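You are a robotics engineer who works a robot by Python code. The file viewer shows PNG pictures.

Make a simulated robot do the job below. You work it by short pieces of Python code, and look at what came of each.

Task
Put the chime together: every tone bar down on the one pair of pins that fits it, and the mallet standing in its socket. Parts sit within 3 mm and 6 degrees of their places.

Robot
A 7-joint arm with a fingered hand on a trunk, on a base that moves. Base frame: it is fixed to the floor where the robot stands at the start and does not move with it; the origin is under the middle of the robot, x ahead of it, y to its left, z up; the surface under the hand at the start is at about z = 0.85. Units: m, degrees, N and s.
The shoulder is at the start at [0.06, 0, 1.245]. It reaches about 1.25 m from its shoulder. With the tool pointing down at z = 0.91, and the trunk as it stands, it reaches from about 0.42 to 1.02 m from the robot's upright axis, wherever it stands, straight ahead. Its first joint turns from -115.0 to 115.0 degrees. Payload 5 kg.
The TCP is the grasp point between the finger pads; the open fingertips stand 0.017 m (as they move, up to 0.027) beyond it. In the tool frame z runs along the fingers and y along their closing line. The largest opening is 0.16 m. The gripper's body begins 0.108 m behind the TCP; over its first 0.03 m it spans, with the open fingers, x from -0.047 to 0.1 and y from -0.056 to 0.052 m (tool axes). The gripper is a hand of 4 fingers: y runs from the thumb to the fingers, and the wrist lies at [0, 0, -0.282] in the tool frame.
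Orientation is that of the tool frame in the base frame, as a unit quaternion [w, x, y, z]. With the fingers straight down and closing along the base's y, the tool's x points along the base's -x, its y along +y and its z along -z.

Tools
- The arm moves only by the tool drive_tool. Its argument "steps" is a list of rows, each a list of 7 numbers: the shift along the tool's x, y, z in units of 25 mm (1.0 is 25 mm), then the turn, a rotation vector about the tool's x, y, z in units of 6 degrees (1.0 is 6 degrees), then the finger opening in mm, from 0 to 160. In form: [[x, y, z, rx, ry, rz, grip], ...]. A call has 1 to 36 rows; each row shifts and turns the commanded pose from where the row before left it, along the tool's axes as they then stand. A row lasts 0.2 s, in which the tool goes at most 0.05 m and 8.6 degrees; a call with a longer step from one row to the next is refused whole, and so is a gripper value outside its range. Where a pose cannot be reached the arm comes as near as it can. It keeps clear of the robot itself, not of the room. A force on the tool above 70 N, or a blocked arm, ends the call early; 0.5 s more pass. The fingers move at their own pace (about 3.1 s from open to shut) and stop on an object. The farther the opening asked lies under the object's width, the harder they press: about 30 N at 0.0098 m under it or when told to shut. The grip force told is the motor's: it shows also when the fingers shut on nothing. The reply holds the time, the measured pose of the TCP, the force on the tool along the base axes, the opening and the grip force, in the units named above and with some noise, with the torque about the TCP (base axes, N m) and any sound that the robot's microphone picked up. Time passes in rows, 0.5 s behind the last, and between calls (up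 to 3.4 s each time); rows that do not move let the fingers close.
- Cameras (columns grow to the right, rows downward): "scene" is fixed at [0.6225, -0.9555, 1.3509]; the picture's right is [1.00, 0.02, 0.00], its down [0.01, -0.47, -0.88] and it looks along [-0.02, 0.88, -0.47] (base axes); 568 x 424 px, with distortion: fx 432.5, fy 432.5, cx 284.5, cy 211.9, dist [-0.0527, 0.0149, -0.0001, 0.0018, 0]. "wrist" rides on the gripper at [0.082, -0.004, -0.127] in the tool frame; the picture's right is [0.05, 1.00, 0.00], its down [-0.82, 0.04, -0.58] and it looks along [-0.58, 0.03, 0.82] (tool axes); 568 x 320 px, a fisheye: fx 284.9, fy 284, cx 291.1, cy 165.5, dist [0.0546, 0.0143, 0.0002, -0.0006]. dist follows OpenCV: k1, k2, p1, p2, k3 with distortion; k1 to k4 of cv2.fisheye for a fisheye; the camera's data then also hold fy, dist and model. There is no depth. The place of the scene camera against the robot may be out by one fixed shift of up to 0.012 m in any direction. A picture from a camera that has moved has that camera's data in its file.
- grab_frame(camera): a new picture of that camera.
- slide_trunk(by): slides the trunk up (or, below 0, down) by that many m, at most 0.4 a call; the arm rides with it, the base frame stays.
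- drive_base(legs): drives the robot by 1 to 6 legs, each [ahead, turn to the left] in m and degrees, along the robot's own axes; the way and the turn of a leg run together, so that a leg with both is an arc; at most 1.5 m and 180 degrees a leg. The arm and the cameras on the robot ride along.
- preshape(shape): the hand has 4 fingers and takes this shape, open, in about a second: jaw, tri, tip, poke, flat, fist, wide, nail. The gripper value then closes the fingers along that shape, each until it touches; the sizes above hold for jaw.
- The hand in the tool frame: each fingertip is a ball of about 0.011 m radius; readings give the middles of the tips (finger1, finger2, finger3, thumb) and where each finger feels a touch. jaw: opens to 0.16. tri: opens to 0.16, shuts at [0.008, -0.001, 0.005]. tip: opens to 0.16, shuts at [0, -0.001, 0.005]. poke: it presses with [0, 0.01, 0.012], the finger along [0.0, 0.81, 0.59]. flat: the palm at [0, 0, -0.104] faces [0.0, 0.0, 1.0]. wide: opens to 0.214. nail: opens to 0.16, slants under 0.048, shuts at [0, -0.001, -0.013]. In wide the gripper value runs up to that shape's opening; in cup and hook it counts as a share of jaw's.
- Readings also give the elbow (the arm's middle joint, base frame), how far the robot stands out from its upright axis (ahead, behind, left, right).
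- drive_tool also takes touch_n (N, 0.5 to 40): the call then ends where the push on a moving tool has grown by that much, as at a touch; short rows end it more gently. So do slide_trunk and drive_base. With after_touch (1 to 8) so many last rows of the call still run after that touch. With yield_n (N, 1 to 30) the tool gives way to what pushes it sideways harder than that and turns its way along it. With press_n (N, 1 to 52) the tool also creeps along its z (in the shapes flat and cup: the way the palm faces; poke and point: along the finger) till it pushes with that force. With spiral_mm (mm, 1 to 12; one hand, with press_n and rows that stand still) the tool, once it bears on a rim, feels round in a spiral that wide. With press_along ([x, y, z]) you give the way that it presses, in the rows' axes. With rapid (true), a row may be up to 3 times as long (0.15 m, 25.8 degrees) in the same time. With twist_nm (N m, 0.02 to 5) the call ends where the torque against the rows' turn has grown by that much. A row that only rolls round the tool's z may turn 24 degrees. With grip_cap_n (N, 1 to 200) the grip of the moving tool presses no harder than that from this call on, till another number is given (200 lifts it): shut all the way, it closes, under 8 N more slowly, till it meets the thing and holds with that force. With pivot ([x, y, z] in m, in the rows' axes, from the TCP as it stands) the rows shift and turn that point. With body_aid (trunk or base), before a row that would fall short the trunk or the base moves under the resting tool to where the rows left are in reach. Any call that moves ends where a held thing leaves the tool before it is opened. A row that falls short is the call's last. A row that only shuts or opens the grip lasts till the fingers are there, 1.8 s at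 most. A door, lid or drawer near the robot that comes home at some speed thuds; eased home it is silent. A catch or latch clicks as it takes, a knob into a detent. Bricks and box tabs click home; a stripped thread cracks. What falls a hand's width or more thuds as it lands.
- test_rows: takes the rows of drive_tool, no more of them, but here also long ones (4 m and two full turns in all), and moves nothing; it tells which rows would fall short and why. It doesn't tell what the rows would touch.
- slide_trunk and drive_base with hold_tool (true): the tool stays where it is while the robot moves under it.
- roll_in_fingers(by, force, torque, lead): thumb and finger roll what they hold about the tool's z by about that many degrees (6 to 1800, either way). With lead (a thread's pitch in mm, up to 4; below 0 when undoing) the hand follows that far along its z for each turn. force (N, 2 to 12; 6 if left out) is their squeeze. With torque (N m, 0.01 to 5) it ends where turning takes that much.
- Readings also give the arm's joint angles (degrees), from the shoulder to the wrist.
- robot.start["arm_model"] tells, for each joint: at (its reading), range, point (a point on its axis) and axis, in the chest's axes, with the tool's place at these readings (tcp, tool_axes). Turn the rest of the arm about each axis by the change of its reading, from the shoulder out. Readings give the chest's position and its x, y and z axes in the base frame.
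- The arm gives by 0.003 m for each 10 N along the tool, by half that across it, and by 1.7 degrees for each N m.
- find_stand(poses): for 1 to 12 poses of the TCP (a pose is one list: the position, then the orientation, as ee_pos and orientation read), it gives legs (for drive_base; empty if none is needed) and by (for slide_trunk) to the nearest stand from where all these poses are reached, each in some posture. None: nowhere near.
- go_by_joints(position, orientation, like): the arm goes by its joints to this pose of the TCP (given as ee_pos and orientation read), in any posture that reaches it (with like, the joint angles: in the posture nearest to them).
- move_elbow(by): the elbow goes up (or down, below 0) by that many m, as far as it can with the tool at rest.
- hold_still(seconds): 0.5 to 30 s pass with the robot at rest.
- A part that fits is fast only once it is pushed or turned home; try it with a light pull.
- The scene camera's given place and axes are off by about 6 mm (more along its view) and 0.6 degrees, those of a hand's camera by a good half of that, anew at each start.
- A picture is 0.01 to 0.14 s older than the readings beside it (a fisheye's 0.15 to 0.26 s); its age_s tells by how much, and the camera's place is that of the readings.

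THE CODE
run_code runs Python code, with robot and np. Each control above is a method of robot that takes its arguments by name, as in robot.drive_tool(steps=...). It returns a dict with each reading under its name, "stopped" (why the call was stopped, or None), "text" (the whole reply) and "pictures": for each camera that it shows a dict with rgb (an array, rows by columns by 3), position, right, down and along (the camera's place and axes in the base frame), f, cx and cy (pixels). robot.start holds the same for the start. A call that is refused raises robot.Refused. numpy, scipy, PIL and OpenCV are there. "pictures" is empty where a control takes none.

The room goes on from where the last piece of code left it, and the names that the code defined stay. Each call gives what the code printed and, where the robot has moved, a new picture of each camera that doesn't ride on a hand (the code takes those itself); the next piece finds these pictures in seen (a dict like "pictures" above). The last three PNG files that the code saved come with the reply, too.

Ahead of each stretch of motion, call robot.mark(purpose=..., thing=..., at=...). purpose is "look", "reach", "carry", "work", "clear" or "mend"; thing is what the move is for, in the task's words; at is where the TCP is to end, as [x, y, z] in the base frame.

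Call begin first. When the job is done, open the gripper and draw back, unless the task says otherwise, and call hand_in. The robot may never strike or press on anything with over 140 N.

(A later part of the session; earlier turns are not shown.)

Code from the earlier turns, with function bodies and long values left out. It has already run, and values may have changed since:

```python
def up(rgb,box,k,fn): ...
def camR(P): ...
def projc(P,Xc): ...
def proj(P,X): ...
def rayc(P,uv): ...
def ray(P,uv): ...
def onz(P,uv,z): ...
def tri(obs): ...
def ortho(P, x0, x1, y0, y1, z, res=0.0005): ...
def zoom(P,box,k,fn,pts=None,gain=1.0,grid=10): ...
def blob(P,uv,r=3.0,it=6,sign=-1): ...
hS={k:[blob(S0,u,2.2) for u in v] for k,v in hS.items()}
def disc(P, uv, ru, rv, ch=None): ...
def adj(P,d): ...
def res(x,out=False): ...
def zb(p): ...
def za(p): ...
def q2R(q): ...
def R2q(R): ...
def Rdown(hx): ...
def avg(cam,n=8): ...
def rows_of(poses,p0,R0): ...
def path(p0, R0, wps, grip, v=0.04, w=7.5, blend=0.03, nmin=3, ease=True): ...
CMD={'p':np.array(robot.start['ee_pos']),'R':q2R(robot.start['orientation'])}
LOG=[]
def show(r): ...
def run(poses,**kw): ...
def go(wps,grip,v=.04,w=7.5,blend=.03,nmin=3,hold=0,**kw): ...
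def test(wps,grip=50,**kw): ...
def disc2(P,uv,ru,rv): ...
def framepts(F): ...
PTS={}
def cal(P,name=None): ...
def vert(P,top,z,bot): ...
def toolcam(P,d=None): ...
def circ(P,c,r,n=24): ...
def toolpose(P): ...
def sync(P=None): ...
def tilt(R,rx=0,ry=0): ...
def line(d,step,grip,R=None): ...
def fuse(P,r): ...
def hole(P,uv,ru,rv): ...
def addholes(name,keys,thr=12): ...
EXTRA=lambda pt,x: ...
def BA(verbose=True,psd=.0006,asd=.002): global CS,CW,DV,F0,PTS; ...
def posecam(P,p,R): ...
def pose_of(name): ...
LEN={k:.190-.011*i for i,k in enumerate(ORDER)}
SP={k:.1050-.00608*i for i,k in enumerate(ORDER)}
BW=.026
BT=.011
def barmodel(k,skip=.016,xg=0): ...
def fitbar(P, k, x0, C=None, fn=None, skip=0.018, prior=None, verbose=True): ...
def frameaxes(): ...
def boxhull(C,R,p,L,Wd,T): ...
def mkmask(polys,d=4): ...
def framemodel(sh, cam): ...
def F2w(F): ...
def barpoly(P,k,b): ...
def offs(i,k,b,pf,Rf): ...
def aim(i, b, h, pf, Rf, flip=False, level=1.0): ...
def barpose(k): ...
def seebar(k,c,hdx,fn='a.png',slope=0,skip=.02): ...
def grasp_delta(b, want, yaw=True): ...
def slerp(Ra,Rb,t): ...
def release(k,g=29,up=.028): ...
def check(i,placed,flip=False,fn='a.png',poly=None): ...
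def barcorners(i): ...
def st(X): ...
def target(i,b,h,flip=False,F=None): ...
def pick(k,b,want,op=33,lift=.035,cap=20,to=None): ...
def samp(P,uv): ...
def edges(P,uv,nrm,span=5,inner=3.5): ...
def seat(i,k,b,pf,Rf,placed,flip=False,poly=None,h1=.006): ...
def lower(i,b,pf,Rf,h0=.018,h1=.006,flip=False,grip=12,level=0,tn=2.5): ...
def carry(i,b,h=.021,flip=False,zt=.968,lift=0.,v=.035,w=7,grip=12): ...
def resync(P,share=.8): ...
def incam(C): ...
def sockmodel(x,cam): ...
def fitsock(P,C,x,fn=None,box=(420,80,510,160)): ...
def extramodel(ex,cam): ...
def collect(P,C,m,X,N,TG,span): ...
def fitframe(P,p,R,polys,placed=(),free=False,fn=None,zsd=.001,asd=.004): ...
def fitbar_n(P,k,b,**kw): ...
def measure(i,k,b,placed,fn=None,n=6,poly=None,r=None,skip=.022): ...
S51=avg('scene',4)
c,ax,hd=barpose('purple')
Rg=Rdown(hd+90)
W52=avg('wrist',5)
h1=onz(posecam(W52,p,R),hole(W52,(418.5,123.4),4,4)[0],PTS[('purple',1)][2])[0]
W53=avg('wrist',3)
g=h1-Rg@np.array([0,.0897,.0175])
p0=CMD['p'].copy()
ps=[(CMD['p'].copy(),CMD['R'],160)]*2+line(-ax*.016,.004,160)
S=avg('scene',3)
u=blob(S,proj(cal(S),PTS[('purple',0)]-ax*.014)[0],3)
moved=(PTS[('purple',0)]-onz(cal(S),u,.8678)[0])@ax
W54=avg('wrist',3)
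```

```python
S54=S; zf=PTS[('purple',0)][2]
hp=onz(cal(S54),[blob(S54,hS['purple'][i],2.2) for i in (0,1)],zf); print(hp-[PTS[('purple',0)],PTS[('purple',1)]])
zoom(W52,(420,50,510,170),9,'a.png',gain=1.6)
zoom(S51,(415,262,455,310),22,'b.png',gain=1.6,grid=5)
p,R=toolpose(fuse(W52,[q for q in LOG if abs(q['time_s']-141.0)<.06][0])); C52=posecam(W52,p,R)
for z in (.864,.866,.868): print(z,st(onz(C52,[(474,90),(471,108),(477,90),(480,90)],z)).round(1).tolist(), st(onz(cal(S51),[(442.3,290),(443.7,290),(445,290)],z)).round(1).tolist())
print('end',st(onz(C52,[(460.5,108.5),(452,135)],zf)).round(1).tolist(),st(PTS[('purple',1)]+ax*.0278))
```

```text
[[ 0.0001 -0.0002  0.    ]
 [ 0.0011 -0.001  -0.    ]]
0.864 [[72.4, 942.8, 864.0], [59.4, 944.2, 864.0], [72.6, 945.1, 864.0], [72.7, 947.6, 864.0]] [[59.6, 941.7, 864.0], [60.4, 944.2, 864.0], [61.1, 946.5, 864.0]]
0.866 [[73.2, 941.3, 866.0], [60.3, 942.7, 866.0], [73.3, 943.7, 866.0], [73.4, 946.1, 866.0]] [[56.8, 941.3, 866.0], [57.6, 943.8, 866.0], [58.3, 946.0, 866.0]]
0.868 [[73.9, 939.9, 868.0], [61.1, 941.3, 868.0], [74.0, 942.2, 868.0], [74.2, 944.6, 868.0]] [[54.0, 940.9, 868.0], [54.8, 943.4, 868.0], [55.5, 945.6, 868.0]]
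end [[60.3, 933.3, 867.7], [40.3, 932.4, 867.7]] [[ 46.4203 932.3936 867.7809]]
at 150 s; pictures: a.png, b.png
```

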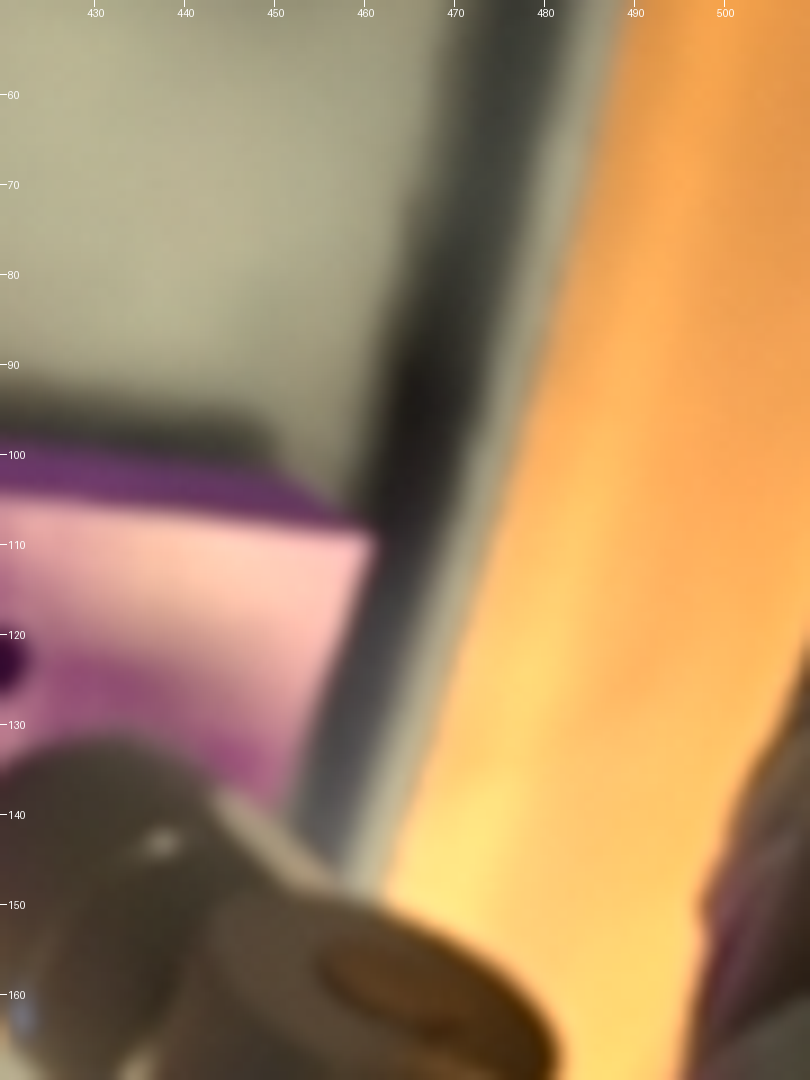

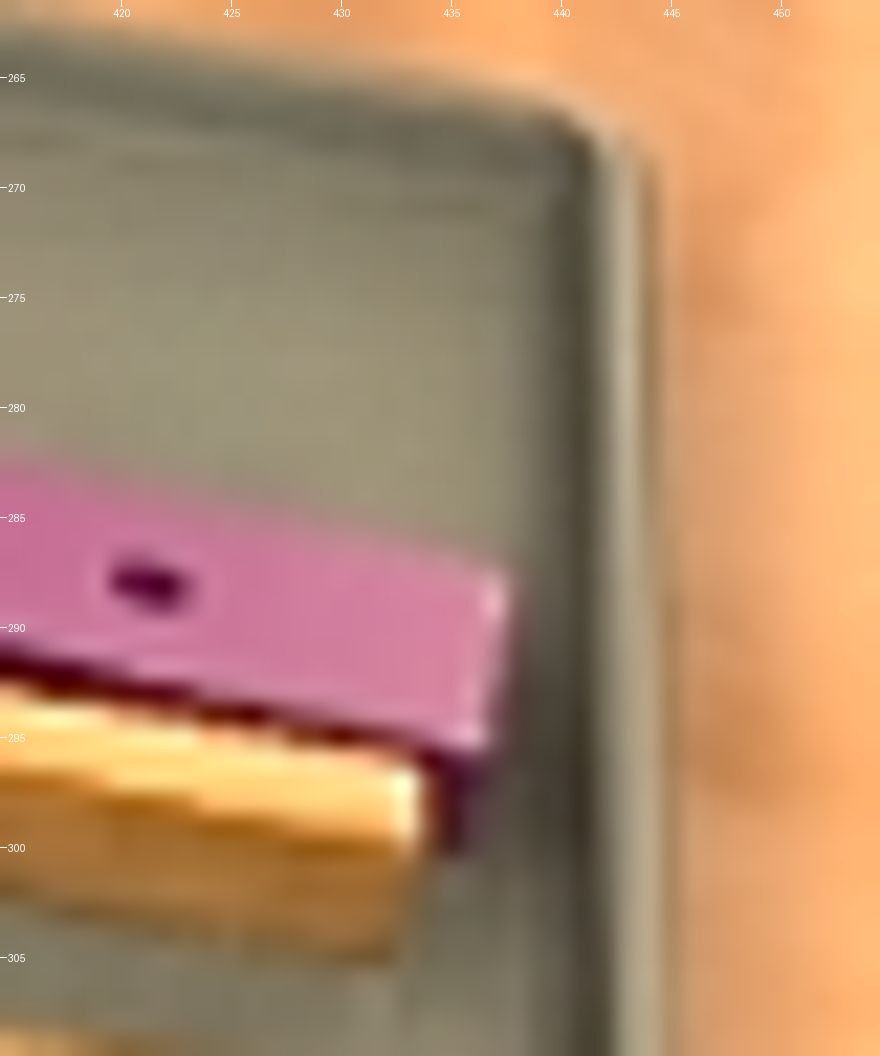

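```python
W=avg('wrist',8); S=avg('scene',6)
print(W['r']['text'])
zoom(W,(0,0,568,320),2,'w.png',grid=20,gain=1.2)
zoom(S,(200,60,568,330),3,'s.png',grid=20)
```

```text
taken
at 150 s; pictures: w.png, s.png
```

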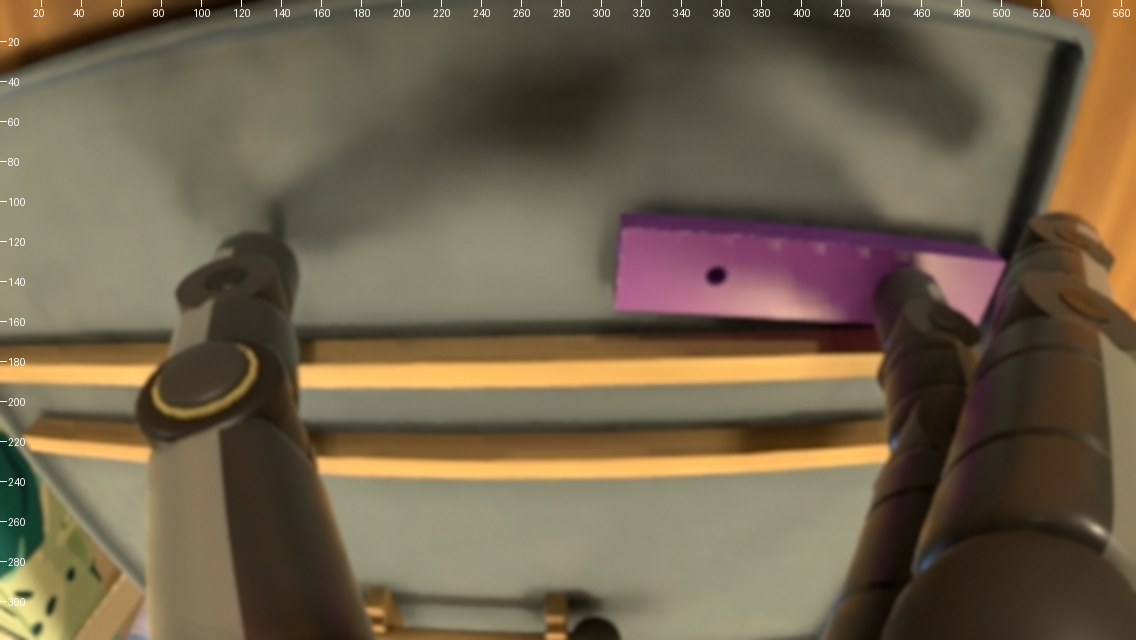

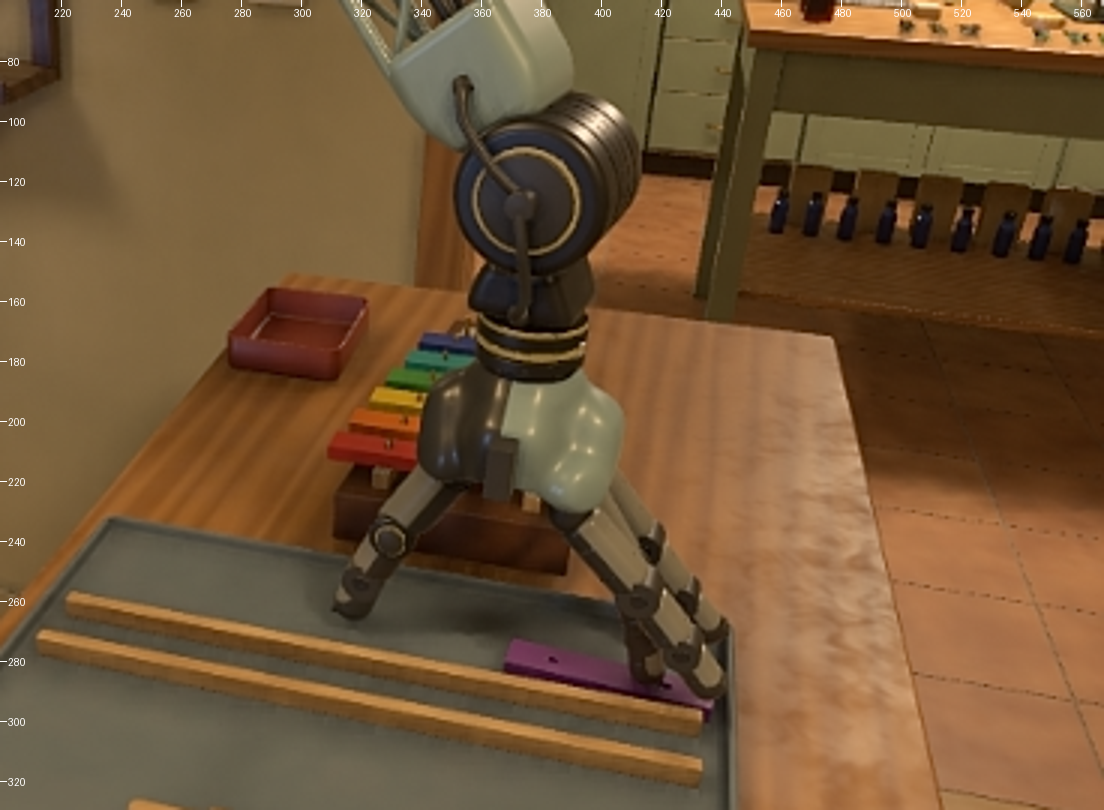

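```python
print(LOG[-1]['text'])
print(W['r'].keys())
for r in LOG[-16:]:
    print(r.get('time'),r.get('opening'),r.get('finger_tips') if 'finger_tips' in r else [ (k,r[k]) for k in r if 'tip' in k])
zoom(W,(400,60,568,220),6,'w.png',grid=10,gain=1.3)
zoom(S,(360,240,460,320),10,'s.png',grid=10)
```

```text
time_s: 150.3
ee_pos: [0.7522, -0.2834, 0.8822]
orientation: [0.001, 0.819, 0.574, 0.002]
contact_force: [1.0, 0.3, 2.8]
moment: [-0.12, -0.24, 0.01]
finger_gap: 0.16
gripper_force: 0.1
shape: nail
fingertips: [[0.0302, 0.1228, -0.0125], [-0.0004, 0.091, 0.0061], [-0.0301, 0.1247, -0.0152], [-0.0003, -0.0928, 0.0041]]
touch: [-, [0.0003, 0.0916, 0.0152], -, -]
joint angles: [19.6, 54.3, -4.0, 88.1, 5.5, 37.5, -6.4]
elbow: [0.4643, -0.1479, 1.4988]
joints allow a turn about the tool's z of: [220.0, -210.0]
trunk travel left (down, up): [-0.6, 0.39]
robot x, y, heading: [-0.0035, -0.0006, -0.3]
stands out: [0.895, 0.31, 0.35, 0.369]
chest position: [-0.0, -0.0003, 1.2454]
chest axes: [[1.0, 0.0, -0.0002], [0.0, 1.0, 0.0001], [0.0002, -0.0001, 1.0]]
dict_keys(['stopped', 'text', 'taken'])
None None [('fingertips', [[0.0299, 0.1247, -0.0149], [-0.0001, 0.0273, 0.0062], [-0.0294, 0.1238, -0.0142], [0.0002, -0.0305, 0.0037]])]
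None None [('fingertips', [[0.0299, 0.1247, -0.0149], [-0.0003, 0.0302, 0.0068], [-0.0294, 0.1238, -0.0142], [-0.0002, -0.0334, 0.0042]])]
None None [('fingertips', [[0.0299, 0.1247, -0.0149], [-0.0002, 0.0895, 0.0059], [-0.0294, 0.1238, -0.0142], [0.0001, -0.0887, 0.006]])]
None None [('fingertips', [[0.0308, 0.1231, -0.0129], [-0.0002, 0.0285, -0.0119], [-0.0309, 0.1218, -0.0119], [0.0005, -0.0312, -0.0146]])]
None None [('fingertips', [[0.0308, 0.1231, -0.0129], [-0.0002, 0.0285, -0.0119], [-0.0309, 0.1218, -0.0119], [0.0005, -0.0312, -0.0146]])]
None None [('fingertips', [[0.0298, 0.1091, -0.0028], [-0.0007, 0.0193, -0.0119], [-0.0298, 0.1093, -0.0022], [0.0003, -0.0252, -0.014]])]
None None [('fingertips', [[0.0297, 0.1002, 0.0024], [-0.0007, 0.0193, -0.0119], [-0.0302, 0.1087, -0.0008], [0.0003, -0.0252, -0.014]])]
None None [('fingertips', [[0.0306, 0.0953, 0.0064], [-0.0007, 0.0193, -0.0119], [-0.0302, 0.1087, -0.0008], [0.0003, -0.0252, -0.014]])]
None None [('fingertips', [[0.0306, 0.0953, 0.0064], [-0.0007, 0.0193, -0.0119], [-0.0302, 0.1087, -0.0008], [0.0003, -0.0252, -0.014]])]
None None [('fingertips', [[0.0306, 0.0953, 0.0064], [-0.0007, 0.0193, -0.0119], [-0.0302, 0.1087, -0.0008], [-0.0005, -0.0234, -0.0142]])]
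None None [('fingertips', [[0.0303, 0.1218, -0.0124], [-0.0001, 0.0289, -0.0122], [-0.0302, 0.1209, -0.0121], [0.0002, -0.0308, -0.0137]])]
None None [('fingertips', [[0.0302, 0.1228, -0.0125], [-0.0004, 0.0784, 0.0067], [-0.0301, 0.1247, -0.0152], [-0.0003, -0.0812, 0.0044]])]
None None [('fingertips', [[0.0302, 0.1228, -0.0125], [0.0006, 0.079, 0.0053], [-0.0301, 0.1247, -0.0152], [-0.0003, -0.0812, 0.0044]])]
None None [('fingertips', [[0.0302, 0.1228, -0.0125], [-0.0003, 0.0798, 0.0052], [-0.0301, 0.1247, -0.0152], [-0.0003, -0.0812, 0.0044]])]
None None [('fingertips', [[0.0302, 0.1228, -0.0125], [-0.0005, 0.0908, 0.0065], [-0.0301, 0.1247, -0.0152], [-0.0003, -0.0928, 0.0041]])]
None None [('fingertips', [[0.0302, 0.1228, -0.0125], [-0.0004, 0.091, 0.0061], [-0.0301, 0.1247, -0.0152], [-0.0003, -0.0928, 0.0041]])]
at 150 s; pictures: w.png, s.png
```

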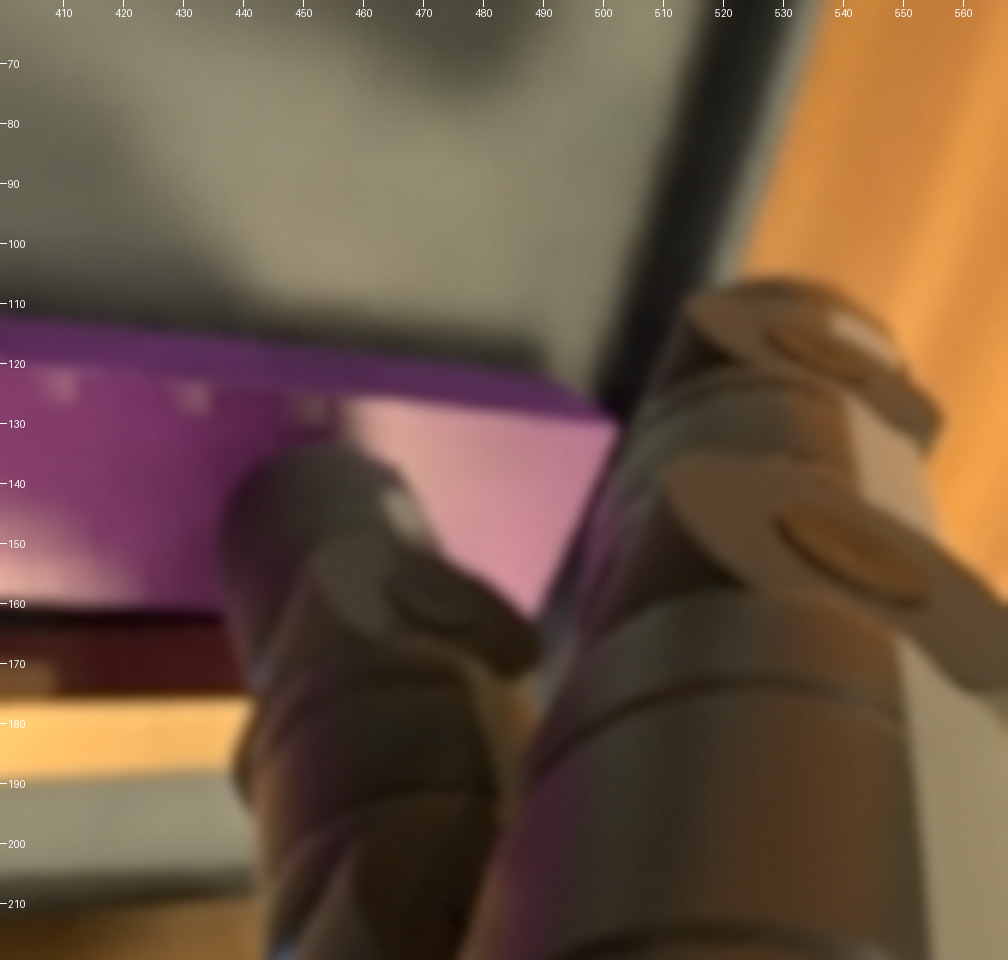

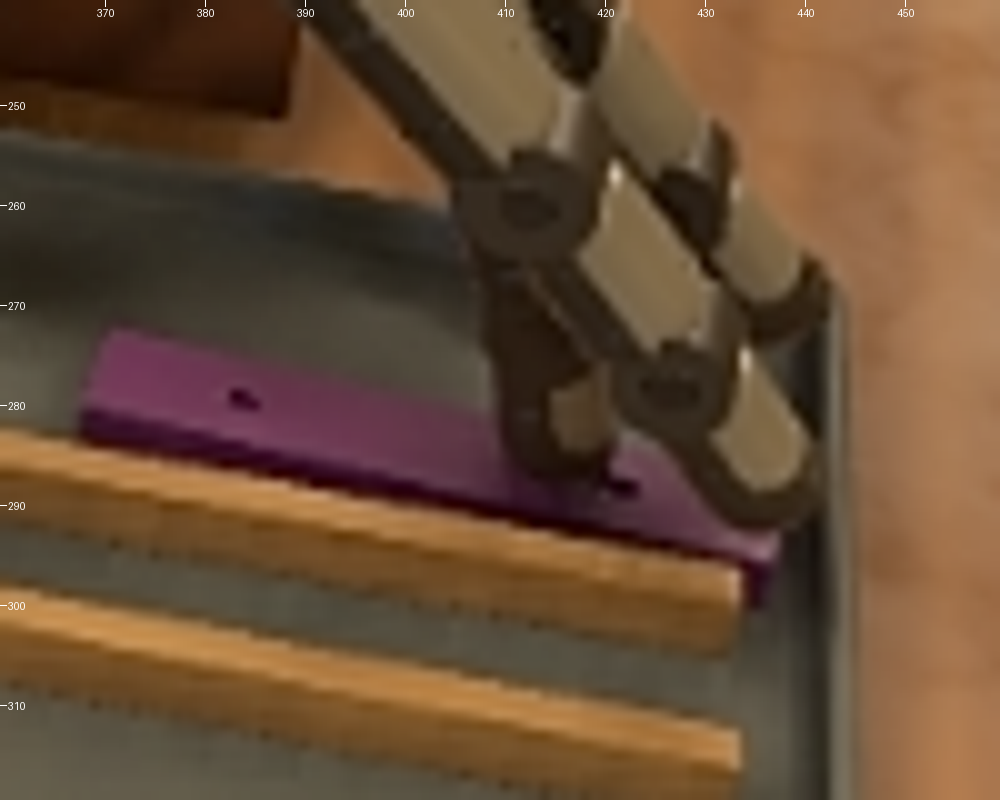

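```python
zoom(W,(295,95,375,175),12,'a.png',grid=10,gain=1.3)
C=toolcam(W)
def onzt(C,uv,z):
    d=ray(C,uv); t=(z-C['position'][2])/d[:,2]; return C['position']+d*t[:,None]
zt=.0150
for nm,uv,z in [('TL',(310.3,112.8),zt),('BL',(307.3,154),zt),('hole',(357.5,137),zt),('TR',(502.5,130.5),zt),('R',(489,161),zt),('TLbot',(310.8,106),zt+.011),('TRbot',(489,122.5),zt+.011),('rimfoot',(499,120),zt+.011),('rimfoot',(511,70),zt+.011),('rimtop',(518,108),zt+.0012),('rimtop',(528,70),zt+.0012),('rimout',(523.5,100),zt+.0012)]:
    print(nm,(onzt(C,uv,z)[0]*1e3).round(1))
p,R=toolpose(fuse(W,LOG[-1])); print(p,R)
print(LEN,SP,BW,BT)
for r in LOG[-16:]:
    print(r['time_s'],r['finger_gap'],r['gripper_force'],r['touch'] if 'touch' in r else None, r['ee_pos'])
```

```text
TL [12.4  8.5 15. ]
BL [-13.7   9.   15. ]
hole [-0.7 36.4 15. ]
TR [ 12. 133.  15.]
R [-11.7 133.3  15. ]
TLbot [11.7  9.5 26. ]
TRbot [ 11.6 129.3  26. ]
rimfoot [ 14.3 137.   26. ]
rimfoot [ 48.8 131.5  26. ]
rimtop [ 28.2 139.3  16.2]
rimtop [ 53.  135.6  16.2]
rimout [ 34.1 141.2  16.2]
[ 0.7521 -0.283   0.8823] [[ 0.3411  0.94    0.0036]
 [ 0.94   -0.3411  0.0012]
 [ 0.0024  0.003  -1.    ]]
{'red': 0.19, 'orange': 0.179, 'yellow': 0.168, 'green': 0.157, 'teal': 0.14600000000000002, 'blue': 0.135, 'purple': 0.124} {'red': 0.105, 'orange': 0.09892, 'yellow': 0.09283999999999999, 'green': 0.08676, 'teal': 0.08068, 'blue': 0.0746, 'purple': 0.06852} 0.026 0.011
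111.3 0.0342 0.1 None [0.7575, -0.4572, 0.8755]
112.6 0.0405 0.0 None [0.7568, -0.454, 0.9149]
113.5 0.1597 0.0 None [0.7563, -0.4544, 0.9147]
119.0 0.0357 0.1 None [0.7573, -0.4553, 0.9029]
123.2 0.036 0.1 [None, None, None, [-0.0004, -0.0315, -0.0009]] [0.7572, -0.4541, 0.8542]
125.0 0.0205 12.1 [[0.0314, 0.0995, -0.0053], [-0.0002, 0.0107, -0.012], [-0.0294, 0.1087, 0.0066], [-0.0002, -0.0141, -0.0123]] [0.7592, -0.4543, 0.855]
126.7 0.0204 11.8 [None, [-0.0003, 0.011, -0.0124], None, [0.0004, -0.015, -0.0121]] [0.7574, -0.4547, 0.9017]
131.8 0.0204 12.1 [None, [0.0003, 0.0103, -0.0116], None, [-0.0007, -0.0158, -0.012]] [0.8041, 0.076, 0.9278]
132.9 0.0204 11.6 [None, [0.0001, 0.0112, -0.0117], None, [0.0001, -0.0152, -0.0117]] [0.8013, 0.0777, 0.9257]
135.5 0.0198 11.7 [None, [0.0, 0.0109, -0.012], None, [0.0005, -0.0146, -0.0109]] [0.8013, 0.0772, 0.9156]
137.2 0.0359 0.2 None [0.8015, 0.0773, 0.9518]
141.0 0.136 0.1 None [0.7741, -0.2926, 0.9017]
144.2 0.1364 0.1 [None, [0.0025, 0.0861, 0.0171], None, None] [0.7772, -0.2919, 0.8842]
145.9 0.1381 0.1 [None, [0.0013, 0.0876, 0.0168], None, None] [0.7666, -0.2872, 0.883]
148.6 0.16 0.0 [None, [-0.0004, 0.0921, 0.0155], None, None] [0.7657, -0.2876, 0.8828]
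150.3 0.16 0.1 [None, [0.0003, 0.0916, 0.0152], None, None] [0.7522, -0.2834, 0.8822]
at 150 s; pictures: a.png
```

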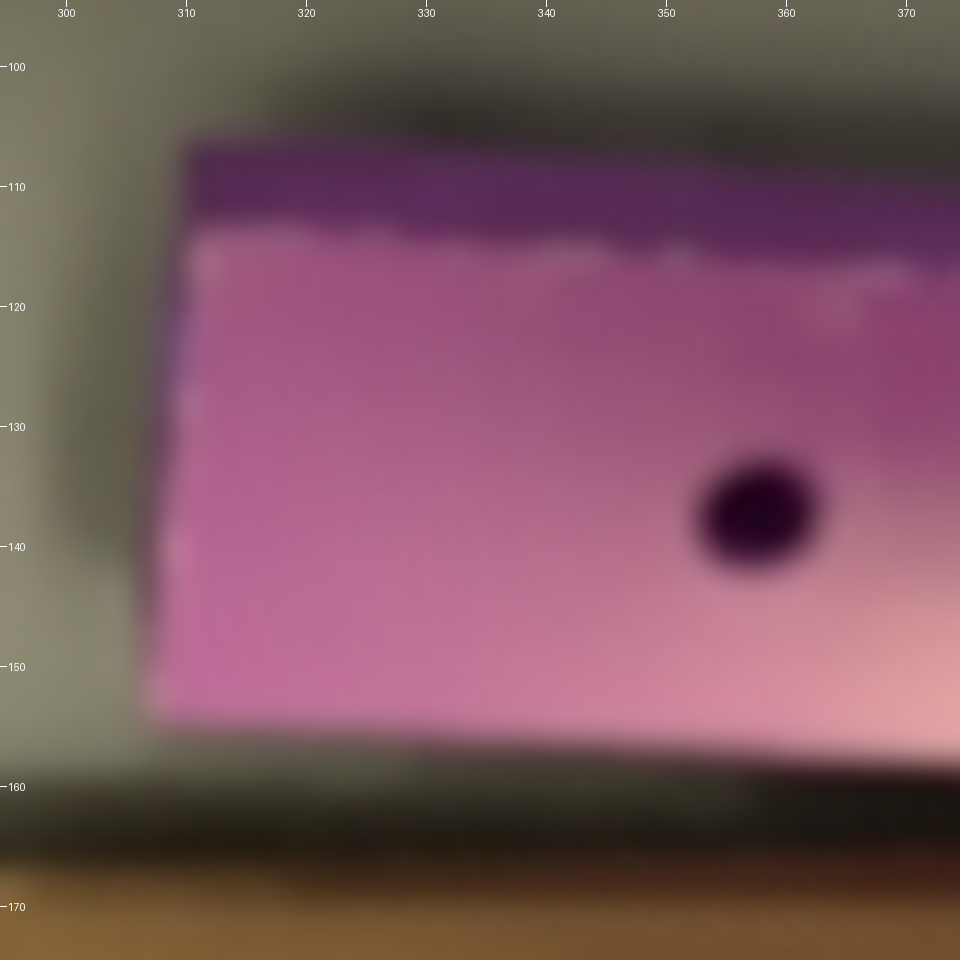

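```python
axp=R[:,1]*[1,1,0]; axp/=np.linalg.norm(axp)
E=p+R@[-.0007,.1328,.0150]; print(E,st(E))
Rh=tilt(Rdown(69.9),10)
ballc=np.array([0,.0685,.0065])
pc=E+axp*.0006+[0,0,.0093]-Rh@ballc
ph=pc+[0,0,.008]
print(pc,ph,CMD['p'])
robot.mark(purpose='reach',thing='purple tone bar',at=[float(v) for v in pc])
p0=CMD['p'].copy()
r=go([(p0+[0,0,.012],CMD['R']),(ph+[0,0,.003]-axp*.006,Rh),(ph,Rh)],115,v=.02,w=4,blend=.008,hold=2)
W=avg('wrist',5); S=avg('scene',5)
zoom(W,(300,40,568,240),4,'w.png',grid=10,gain=1.3)
zoom(S,(360,220,480,320),9,'s.png',grid=10)
```

```text
[ 0.8767 -0.3289  0.8677] [[ 45.7547 932.8023 867.6937]]
[ 0.815  -0.3064  0.8953] [ 0.815  -0.3064  0.9033] [ 0.7522 -0.2834  0.8822]
{'stopped': None, 'time_s': 152.4, 'ee_pos': [0.8147, -0.3062, 0.8991], 'orientation': [-0.077, 0.815, 0.571, -0.052], 'contact_force': [-0.7, 0.0, 0.4], 'moment': [-0.02, 0.0, 0.02], 'finger_gap': 0.1157, 'gripper_force': 0.1, 'joint angles': [19.6, 64.9, -4.8, 61.8, 4.5, 64.0, -4.5]}
   ['mean force: [0.24, 0.04, -0.18]', 'fingertips: [[0.0297, 0.1249, -0.0154], [0.0, 0.0681, 0.0065], [-0.031, 0.1243, -0.0145], [0.0003, -0.0709, 0.0042]]', "joints allow a turn about the tool's z of: [200.0, -190.0]"]
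   err mm [-0.3  0.2 -4.2] deg [0.4  0.56 0.12]
at 152 s; pictures: scene, w.png, s.png
```

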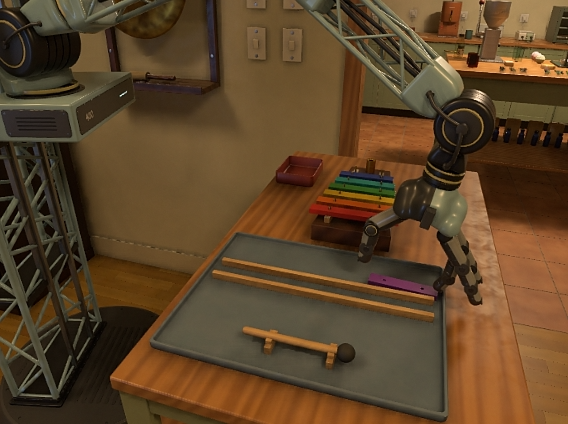

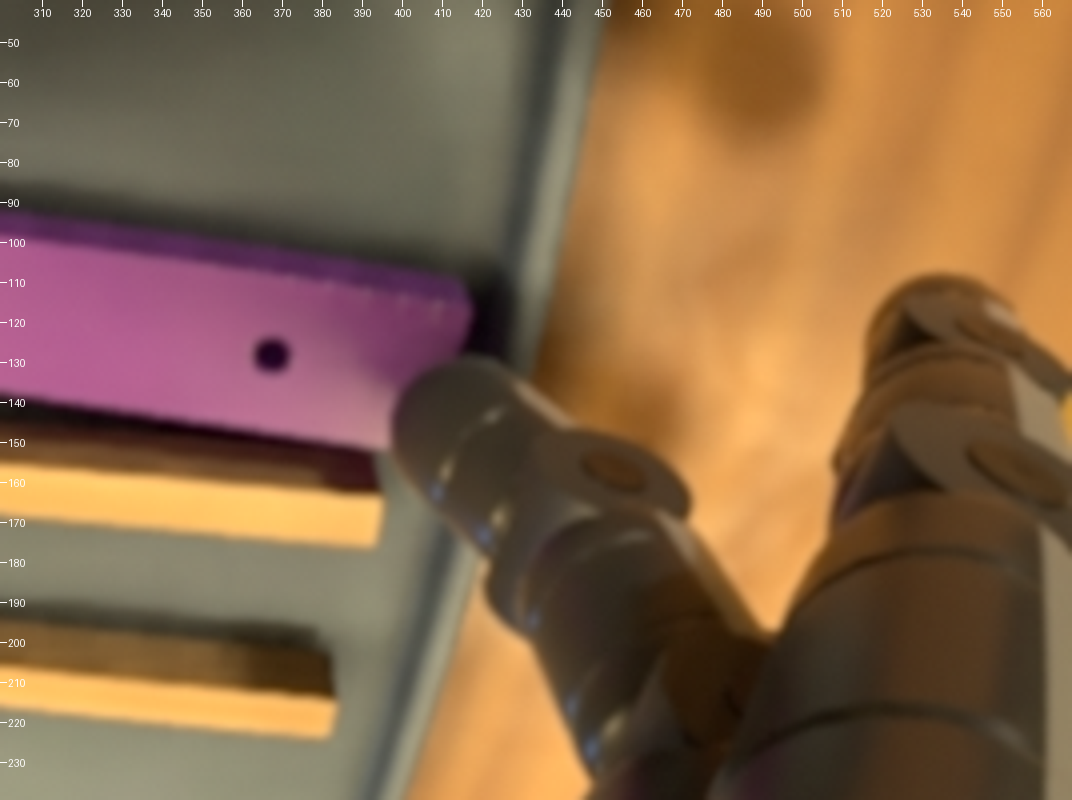

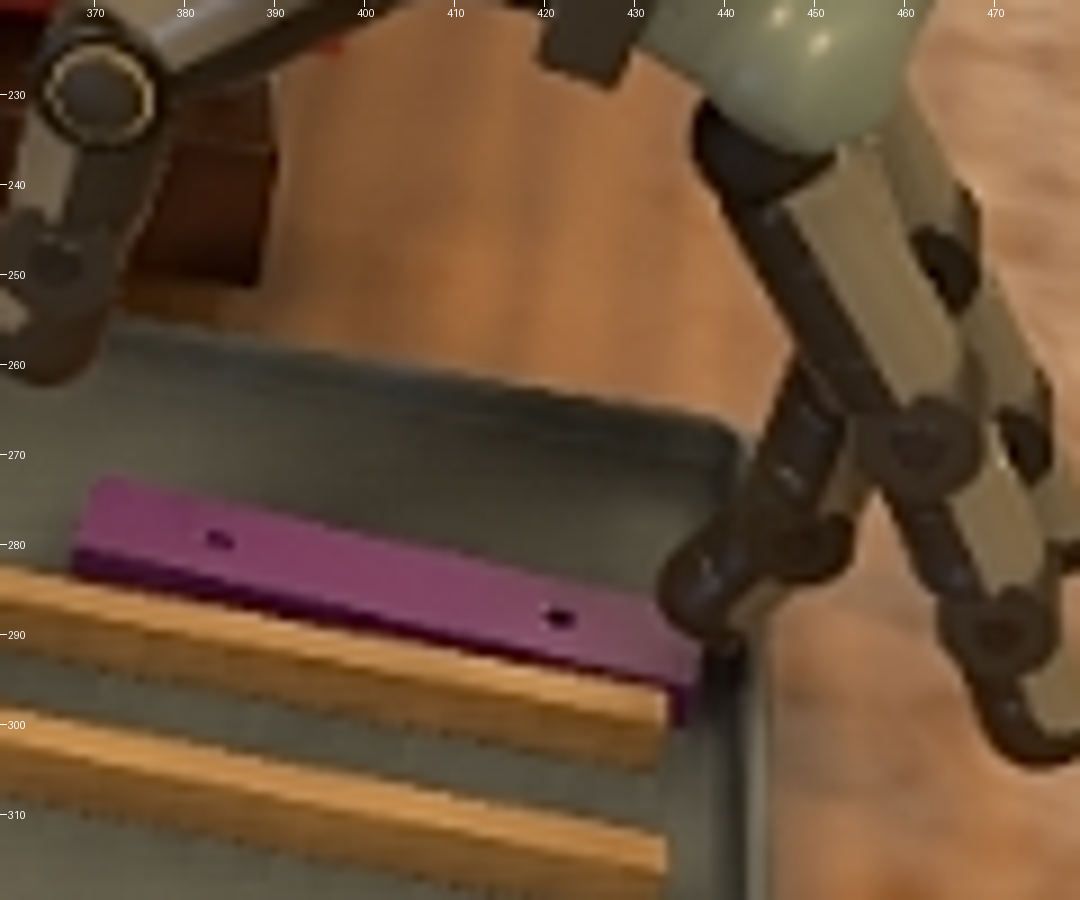

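```python
resync(W,1.); Q=fuse(W,LOG[-1]); p,R=toolpose(Q); Cw=cal(Q); print(p,CMD['p'])
hc=onz(Cw,(367.4,128.2),.8678)[0]; print('hole',hc,st(hc))
for uv in [(417.5,117),(432,110),(435,110),(440,90)]:
    X=onz(Cw,uv,.8675)[0]; print(uv,st(X).round(1),((X-hc)@axp*1e3).round(1))
bc=p+R@np.array(LOG[-1]['fingertips'][1]); print('ball',st(bc).round(1),((bc-hc)@axp*1e3).round(1),'end at',(LEN['purple']-SP['purple'])/2*1e3)
zoom(S,(425,270,455,305),28,'s.png',grid=5,gain=1.8)
zoom(W,(385,100,460,175),12,'w.png',grid=10,gain=1.8)
```

```text
[ 0.8144 -0.3064  0.9004] [ 0.8144 -0.3064  0.9004]
hole [ 0.8512 -0.3194  0.8678] [[ 48.1261 905.6159 867.8   ]]
(417.5, 117) [[ 58.2 934.3 867.5]] 27.8
(432, 110) [[ 63.5 942.1 867.5]] 35.2
(435, 110) [[ 63.7 943.9 867.5]] 36.9
(440, 90) [[ 76.  944.3 867.5]] 36.4
ball [[ 45.7 932.3 881.4]] 26.8 end at 27.740000000000002
at 152 s; pictures: s.png, w.png
```

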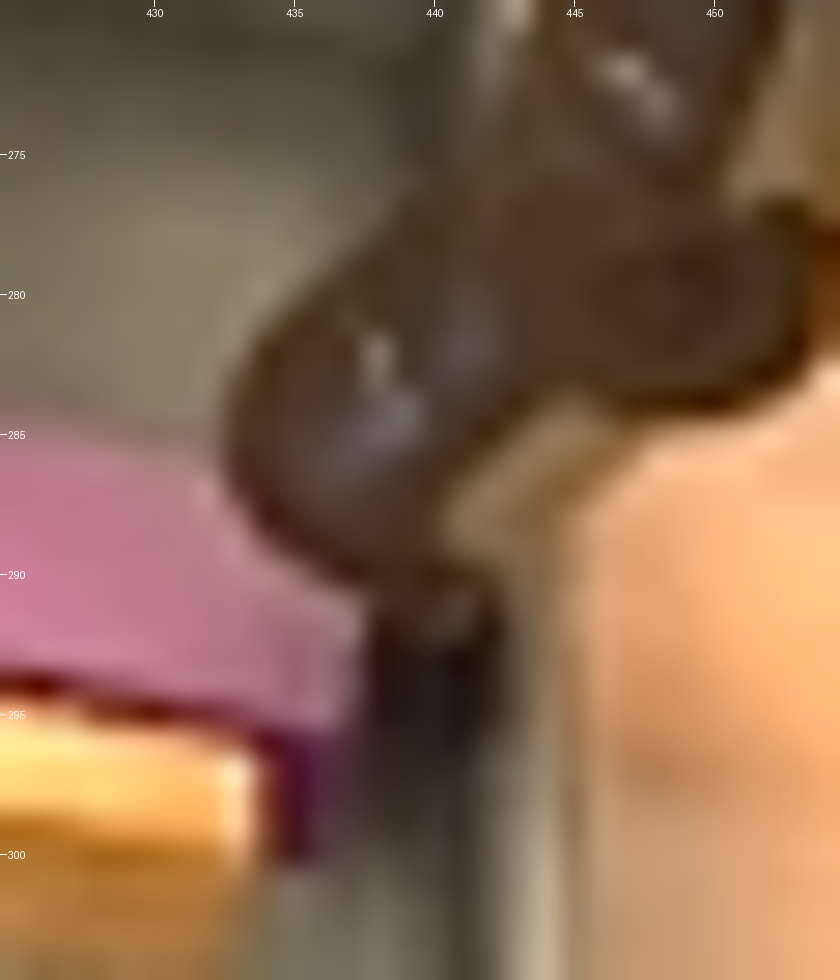

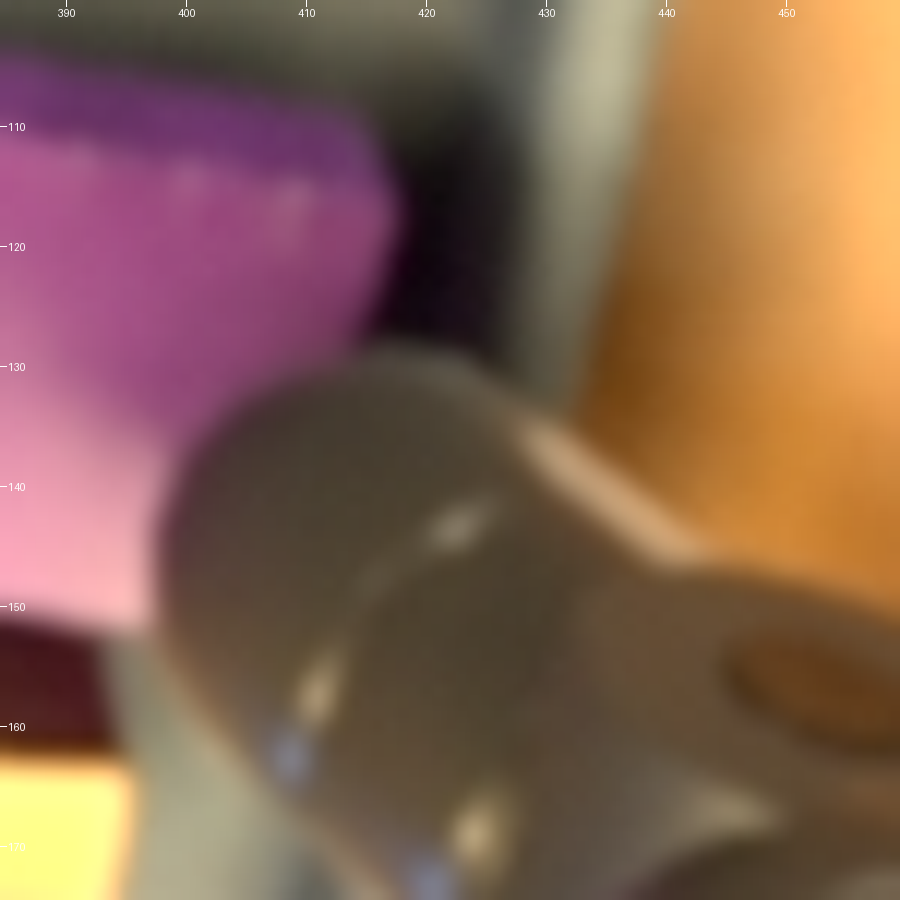

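```python
p0=CMD['p'].copy(); R0=CMD['R'].copy(); a=p0+axp*.0018
robot.mark(purpose='reach',thing='purple tone bar',at=[float(v) for v in a-[0,0,.005]])
r=run([(a,R0,115)]+[(a-[0,0,.001*(j+1)],R0,115) for j in range(8)],touch_n=2.)
print(r['touch'],r['fingertips'])
W=avg('wrist',4); S=avg('scene',5)
Q=fuse(W,LOG[-1]); p,R=toolpose(Q); Cw=cal(Q)
bc=p+R@np.array(LOG[-1]['fingertips'][1]); print('ball',st(bc).round(1))
if r.get('touch') and r['touch'][1]: print('touch',st(p+R@np.array(r['touch'][1])).round(1), (R@(np.array(r['touch'][1])-r['fingertips'][1]))@np.c_[axp,[0,0,1]]*1e3)
zoom(S,(415,265,460,305),22,'s.png',grid=5,gain=1.6)
zoom(W,(340,80,480,190),7,'w.png',grid=10,gain=1.6)
```

```text
{'stopped': "stopped in row 9: the force on the tool changed by as much as was asked; the commanded pose now lies on the row's line, as far along as the tool got", 'time_s': 154.7, 'ee_pos': [0.8172, -0.3054, 0.8948], 'orientation': [-0.074, 0.816, 0.571, -0.051], 'contact_force': [-0.1, 0.4, 1.7], 'moment': [-0.03, -0.08, 0.04], 'finger_gap': 0.1153, 'gripper_force': 0.1, 'joint angles': [19.6, 65.5, -4.7, 61.2, 4.5, 63.9, -4.4]}
   ['fingertips: [[0.0297, 0.1249, -0.0154], [0.0, 0.0681, 0.0065], [-0.031, 0.1243, -0.0145], [0.0003, -0.0709, 0.0042]]', 'touch: [-, [0.0001, 0.0681, 0.016], -, -]', "joints allow a turn about the tool's z of: [200.0, -190.0]", "stopped in row 9: the force on the tool changed by as much as was asked; the commanded pose now lies on the row's line, as far along as the tool got"]
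   err mm [1.1 1.7 2.4] deg [-0.24 -0.36 -0.09]
[None, [0.0001, 0.0681, 0.016], None, None] [[0.0297, 0.1249, -0.0154], [0.0, 0.0681, 0.0065], [-0.031, 0.1243, -0.0145], [0.0003, -0.0709, 0.0042]]
ball [[ 47.1 934.7 876.9]]
touch [[ 47.4 933.  867.5]] [-1.7218 -9.3424]
at 155 s; pictures: scene, s.png, w.png
```

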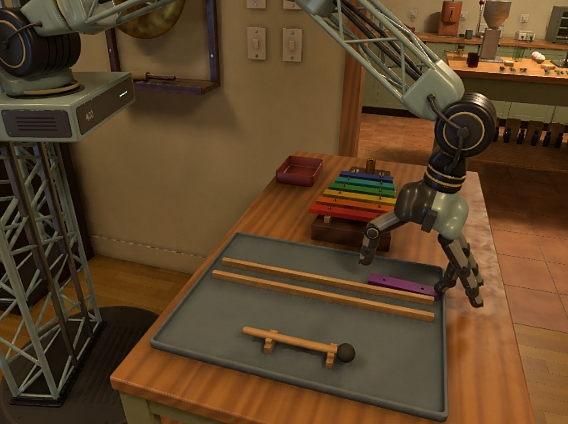

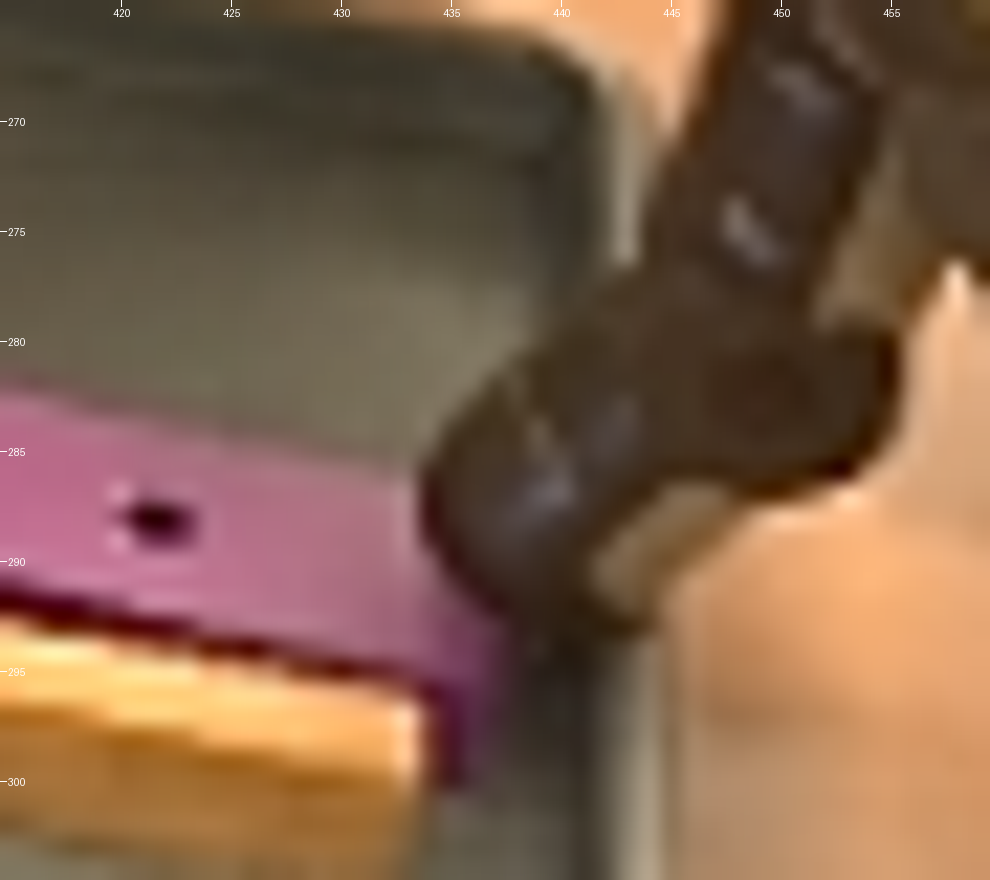

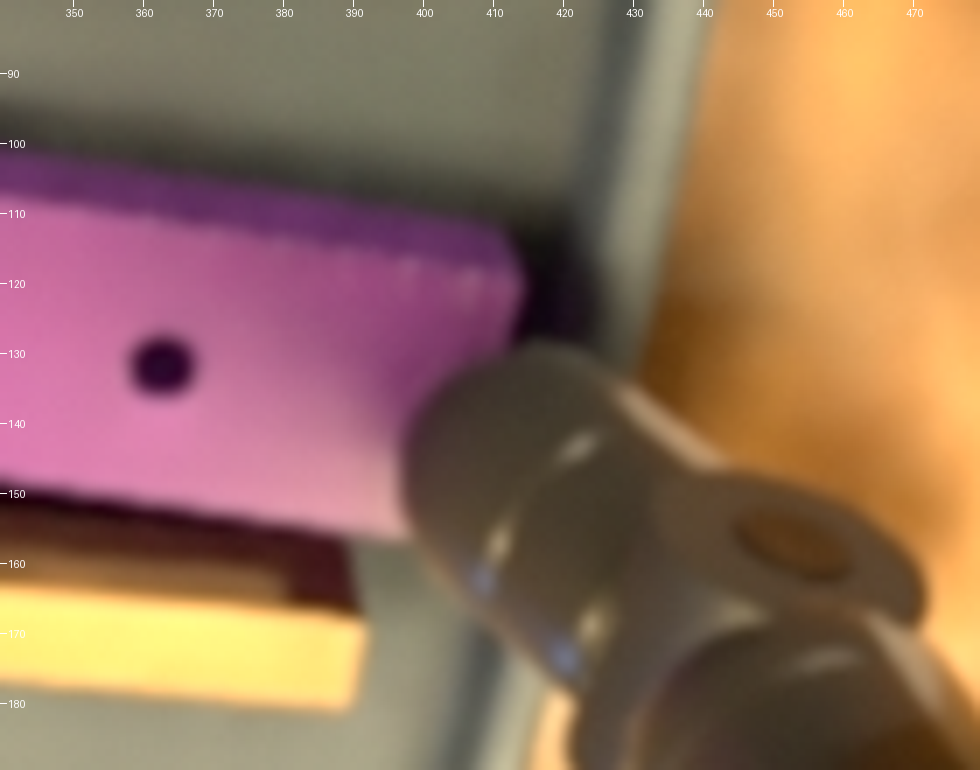

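```python
resync(W,1.); p0=CMD['p'].copy(); R0=CMD['R'].copy()
ds=np.cumsum([.0015,.002,.003,.004,.005,.005,.005,.005,.004,.003,.0015]); print(ds[-1])
robot.mark(purpose='work',thing='purple tone bar',at=[float(v) for v in p0-axp*ds[-1]])
r=run([(p0-axp*d,R0,115) for d in ds],press_n=2,press_along=[float(v) for v in R0.T@[0,0,-1]])
print(r.get('touch'),r['fingertips'])
W=avg('wrist',5); S=avg('scene',5)
zoom(S,(320,220,480,320),7,'s.png',grid=10,gain=1.3)
zoom(W,(0,0,568,320),2,'w.png',grid=20,gain=1.3)
```

```text
0.03900000000000001
{'stopped': None, 'time_s': 157.2, 'ee_pos': [0.7803, -0.293, 0.894], 'orientation': [-0.073, 0.816, 0.572, -0.049], 'contact_force': [0.4, 0.1, 2.8], 'moment': [-0.11, -0.24, -0.06], 'finger_gap': 0.1155, 'gripper_force': 0.0, 'joint angles': [19.4, 60.9, -4.7, 71.5, 4.6, 57.9, -4.8]}
   ['fingertips: [[0.0297, 0.1249, -0.0154], [-0.0004, 0.0693, 0.0065], [-0.031, 0.1243, -0.0145], [0.0003, -0.0709, 0.0042]]', 'touch: [-, [-0.0007, 0.0707, 0.0168], -, -]', "joints allow a turn about the tool's z of: [200.0, -200.0]"]
   err mm [-0.1 -0.6 -1.6] deg [-0.06 -0.36  0.03]
[None, [-0.0007, 0.0707, 0.0168], None, None] [[0.0297, 0.1249, -0.0154], [-0.0004, 0.0693, 0.0065], [-0.031, 0.1243, -0.0145], [0.0003, -0.0709, 0.0042]]
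at 157 s; pictures: scene, s.png, w.png
```

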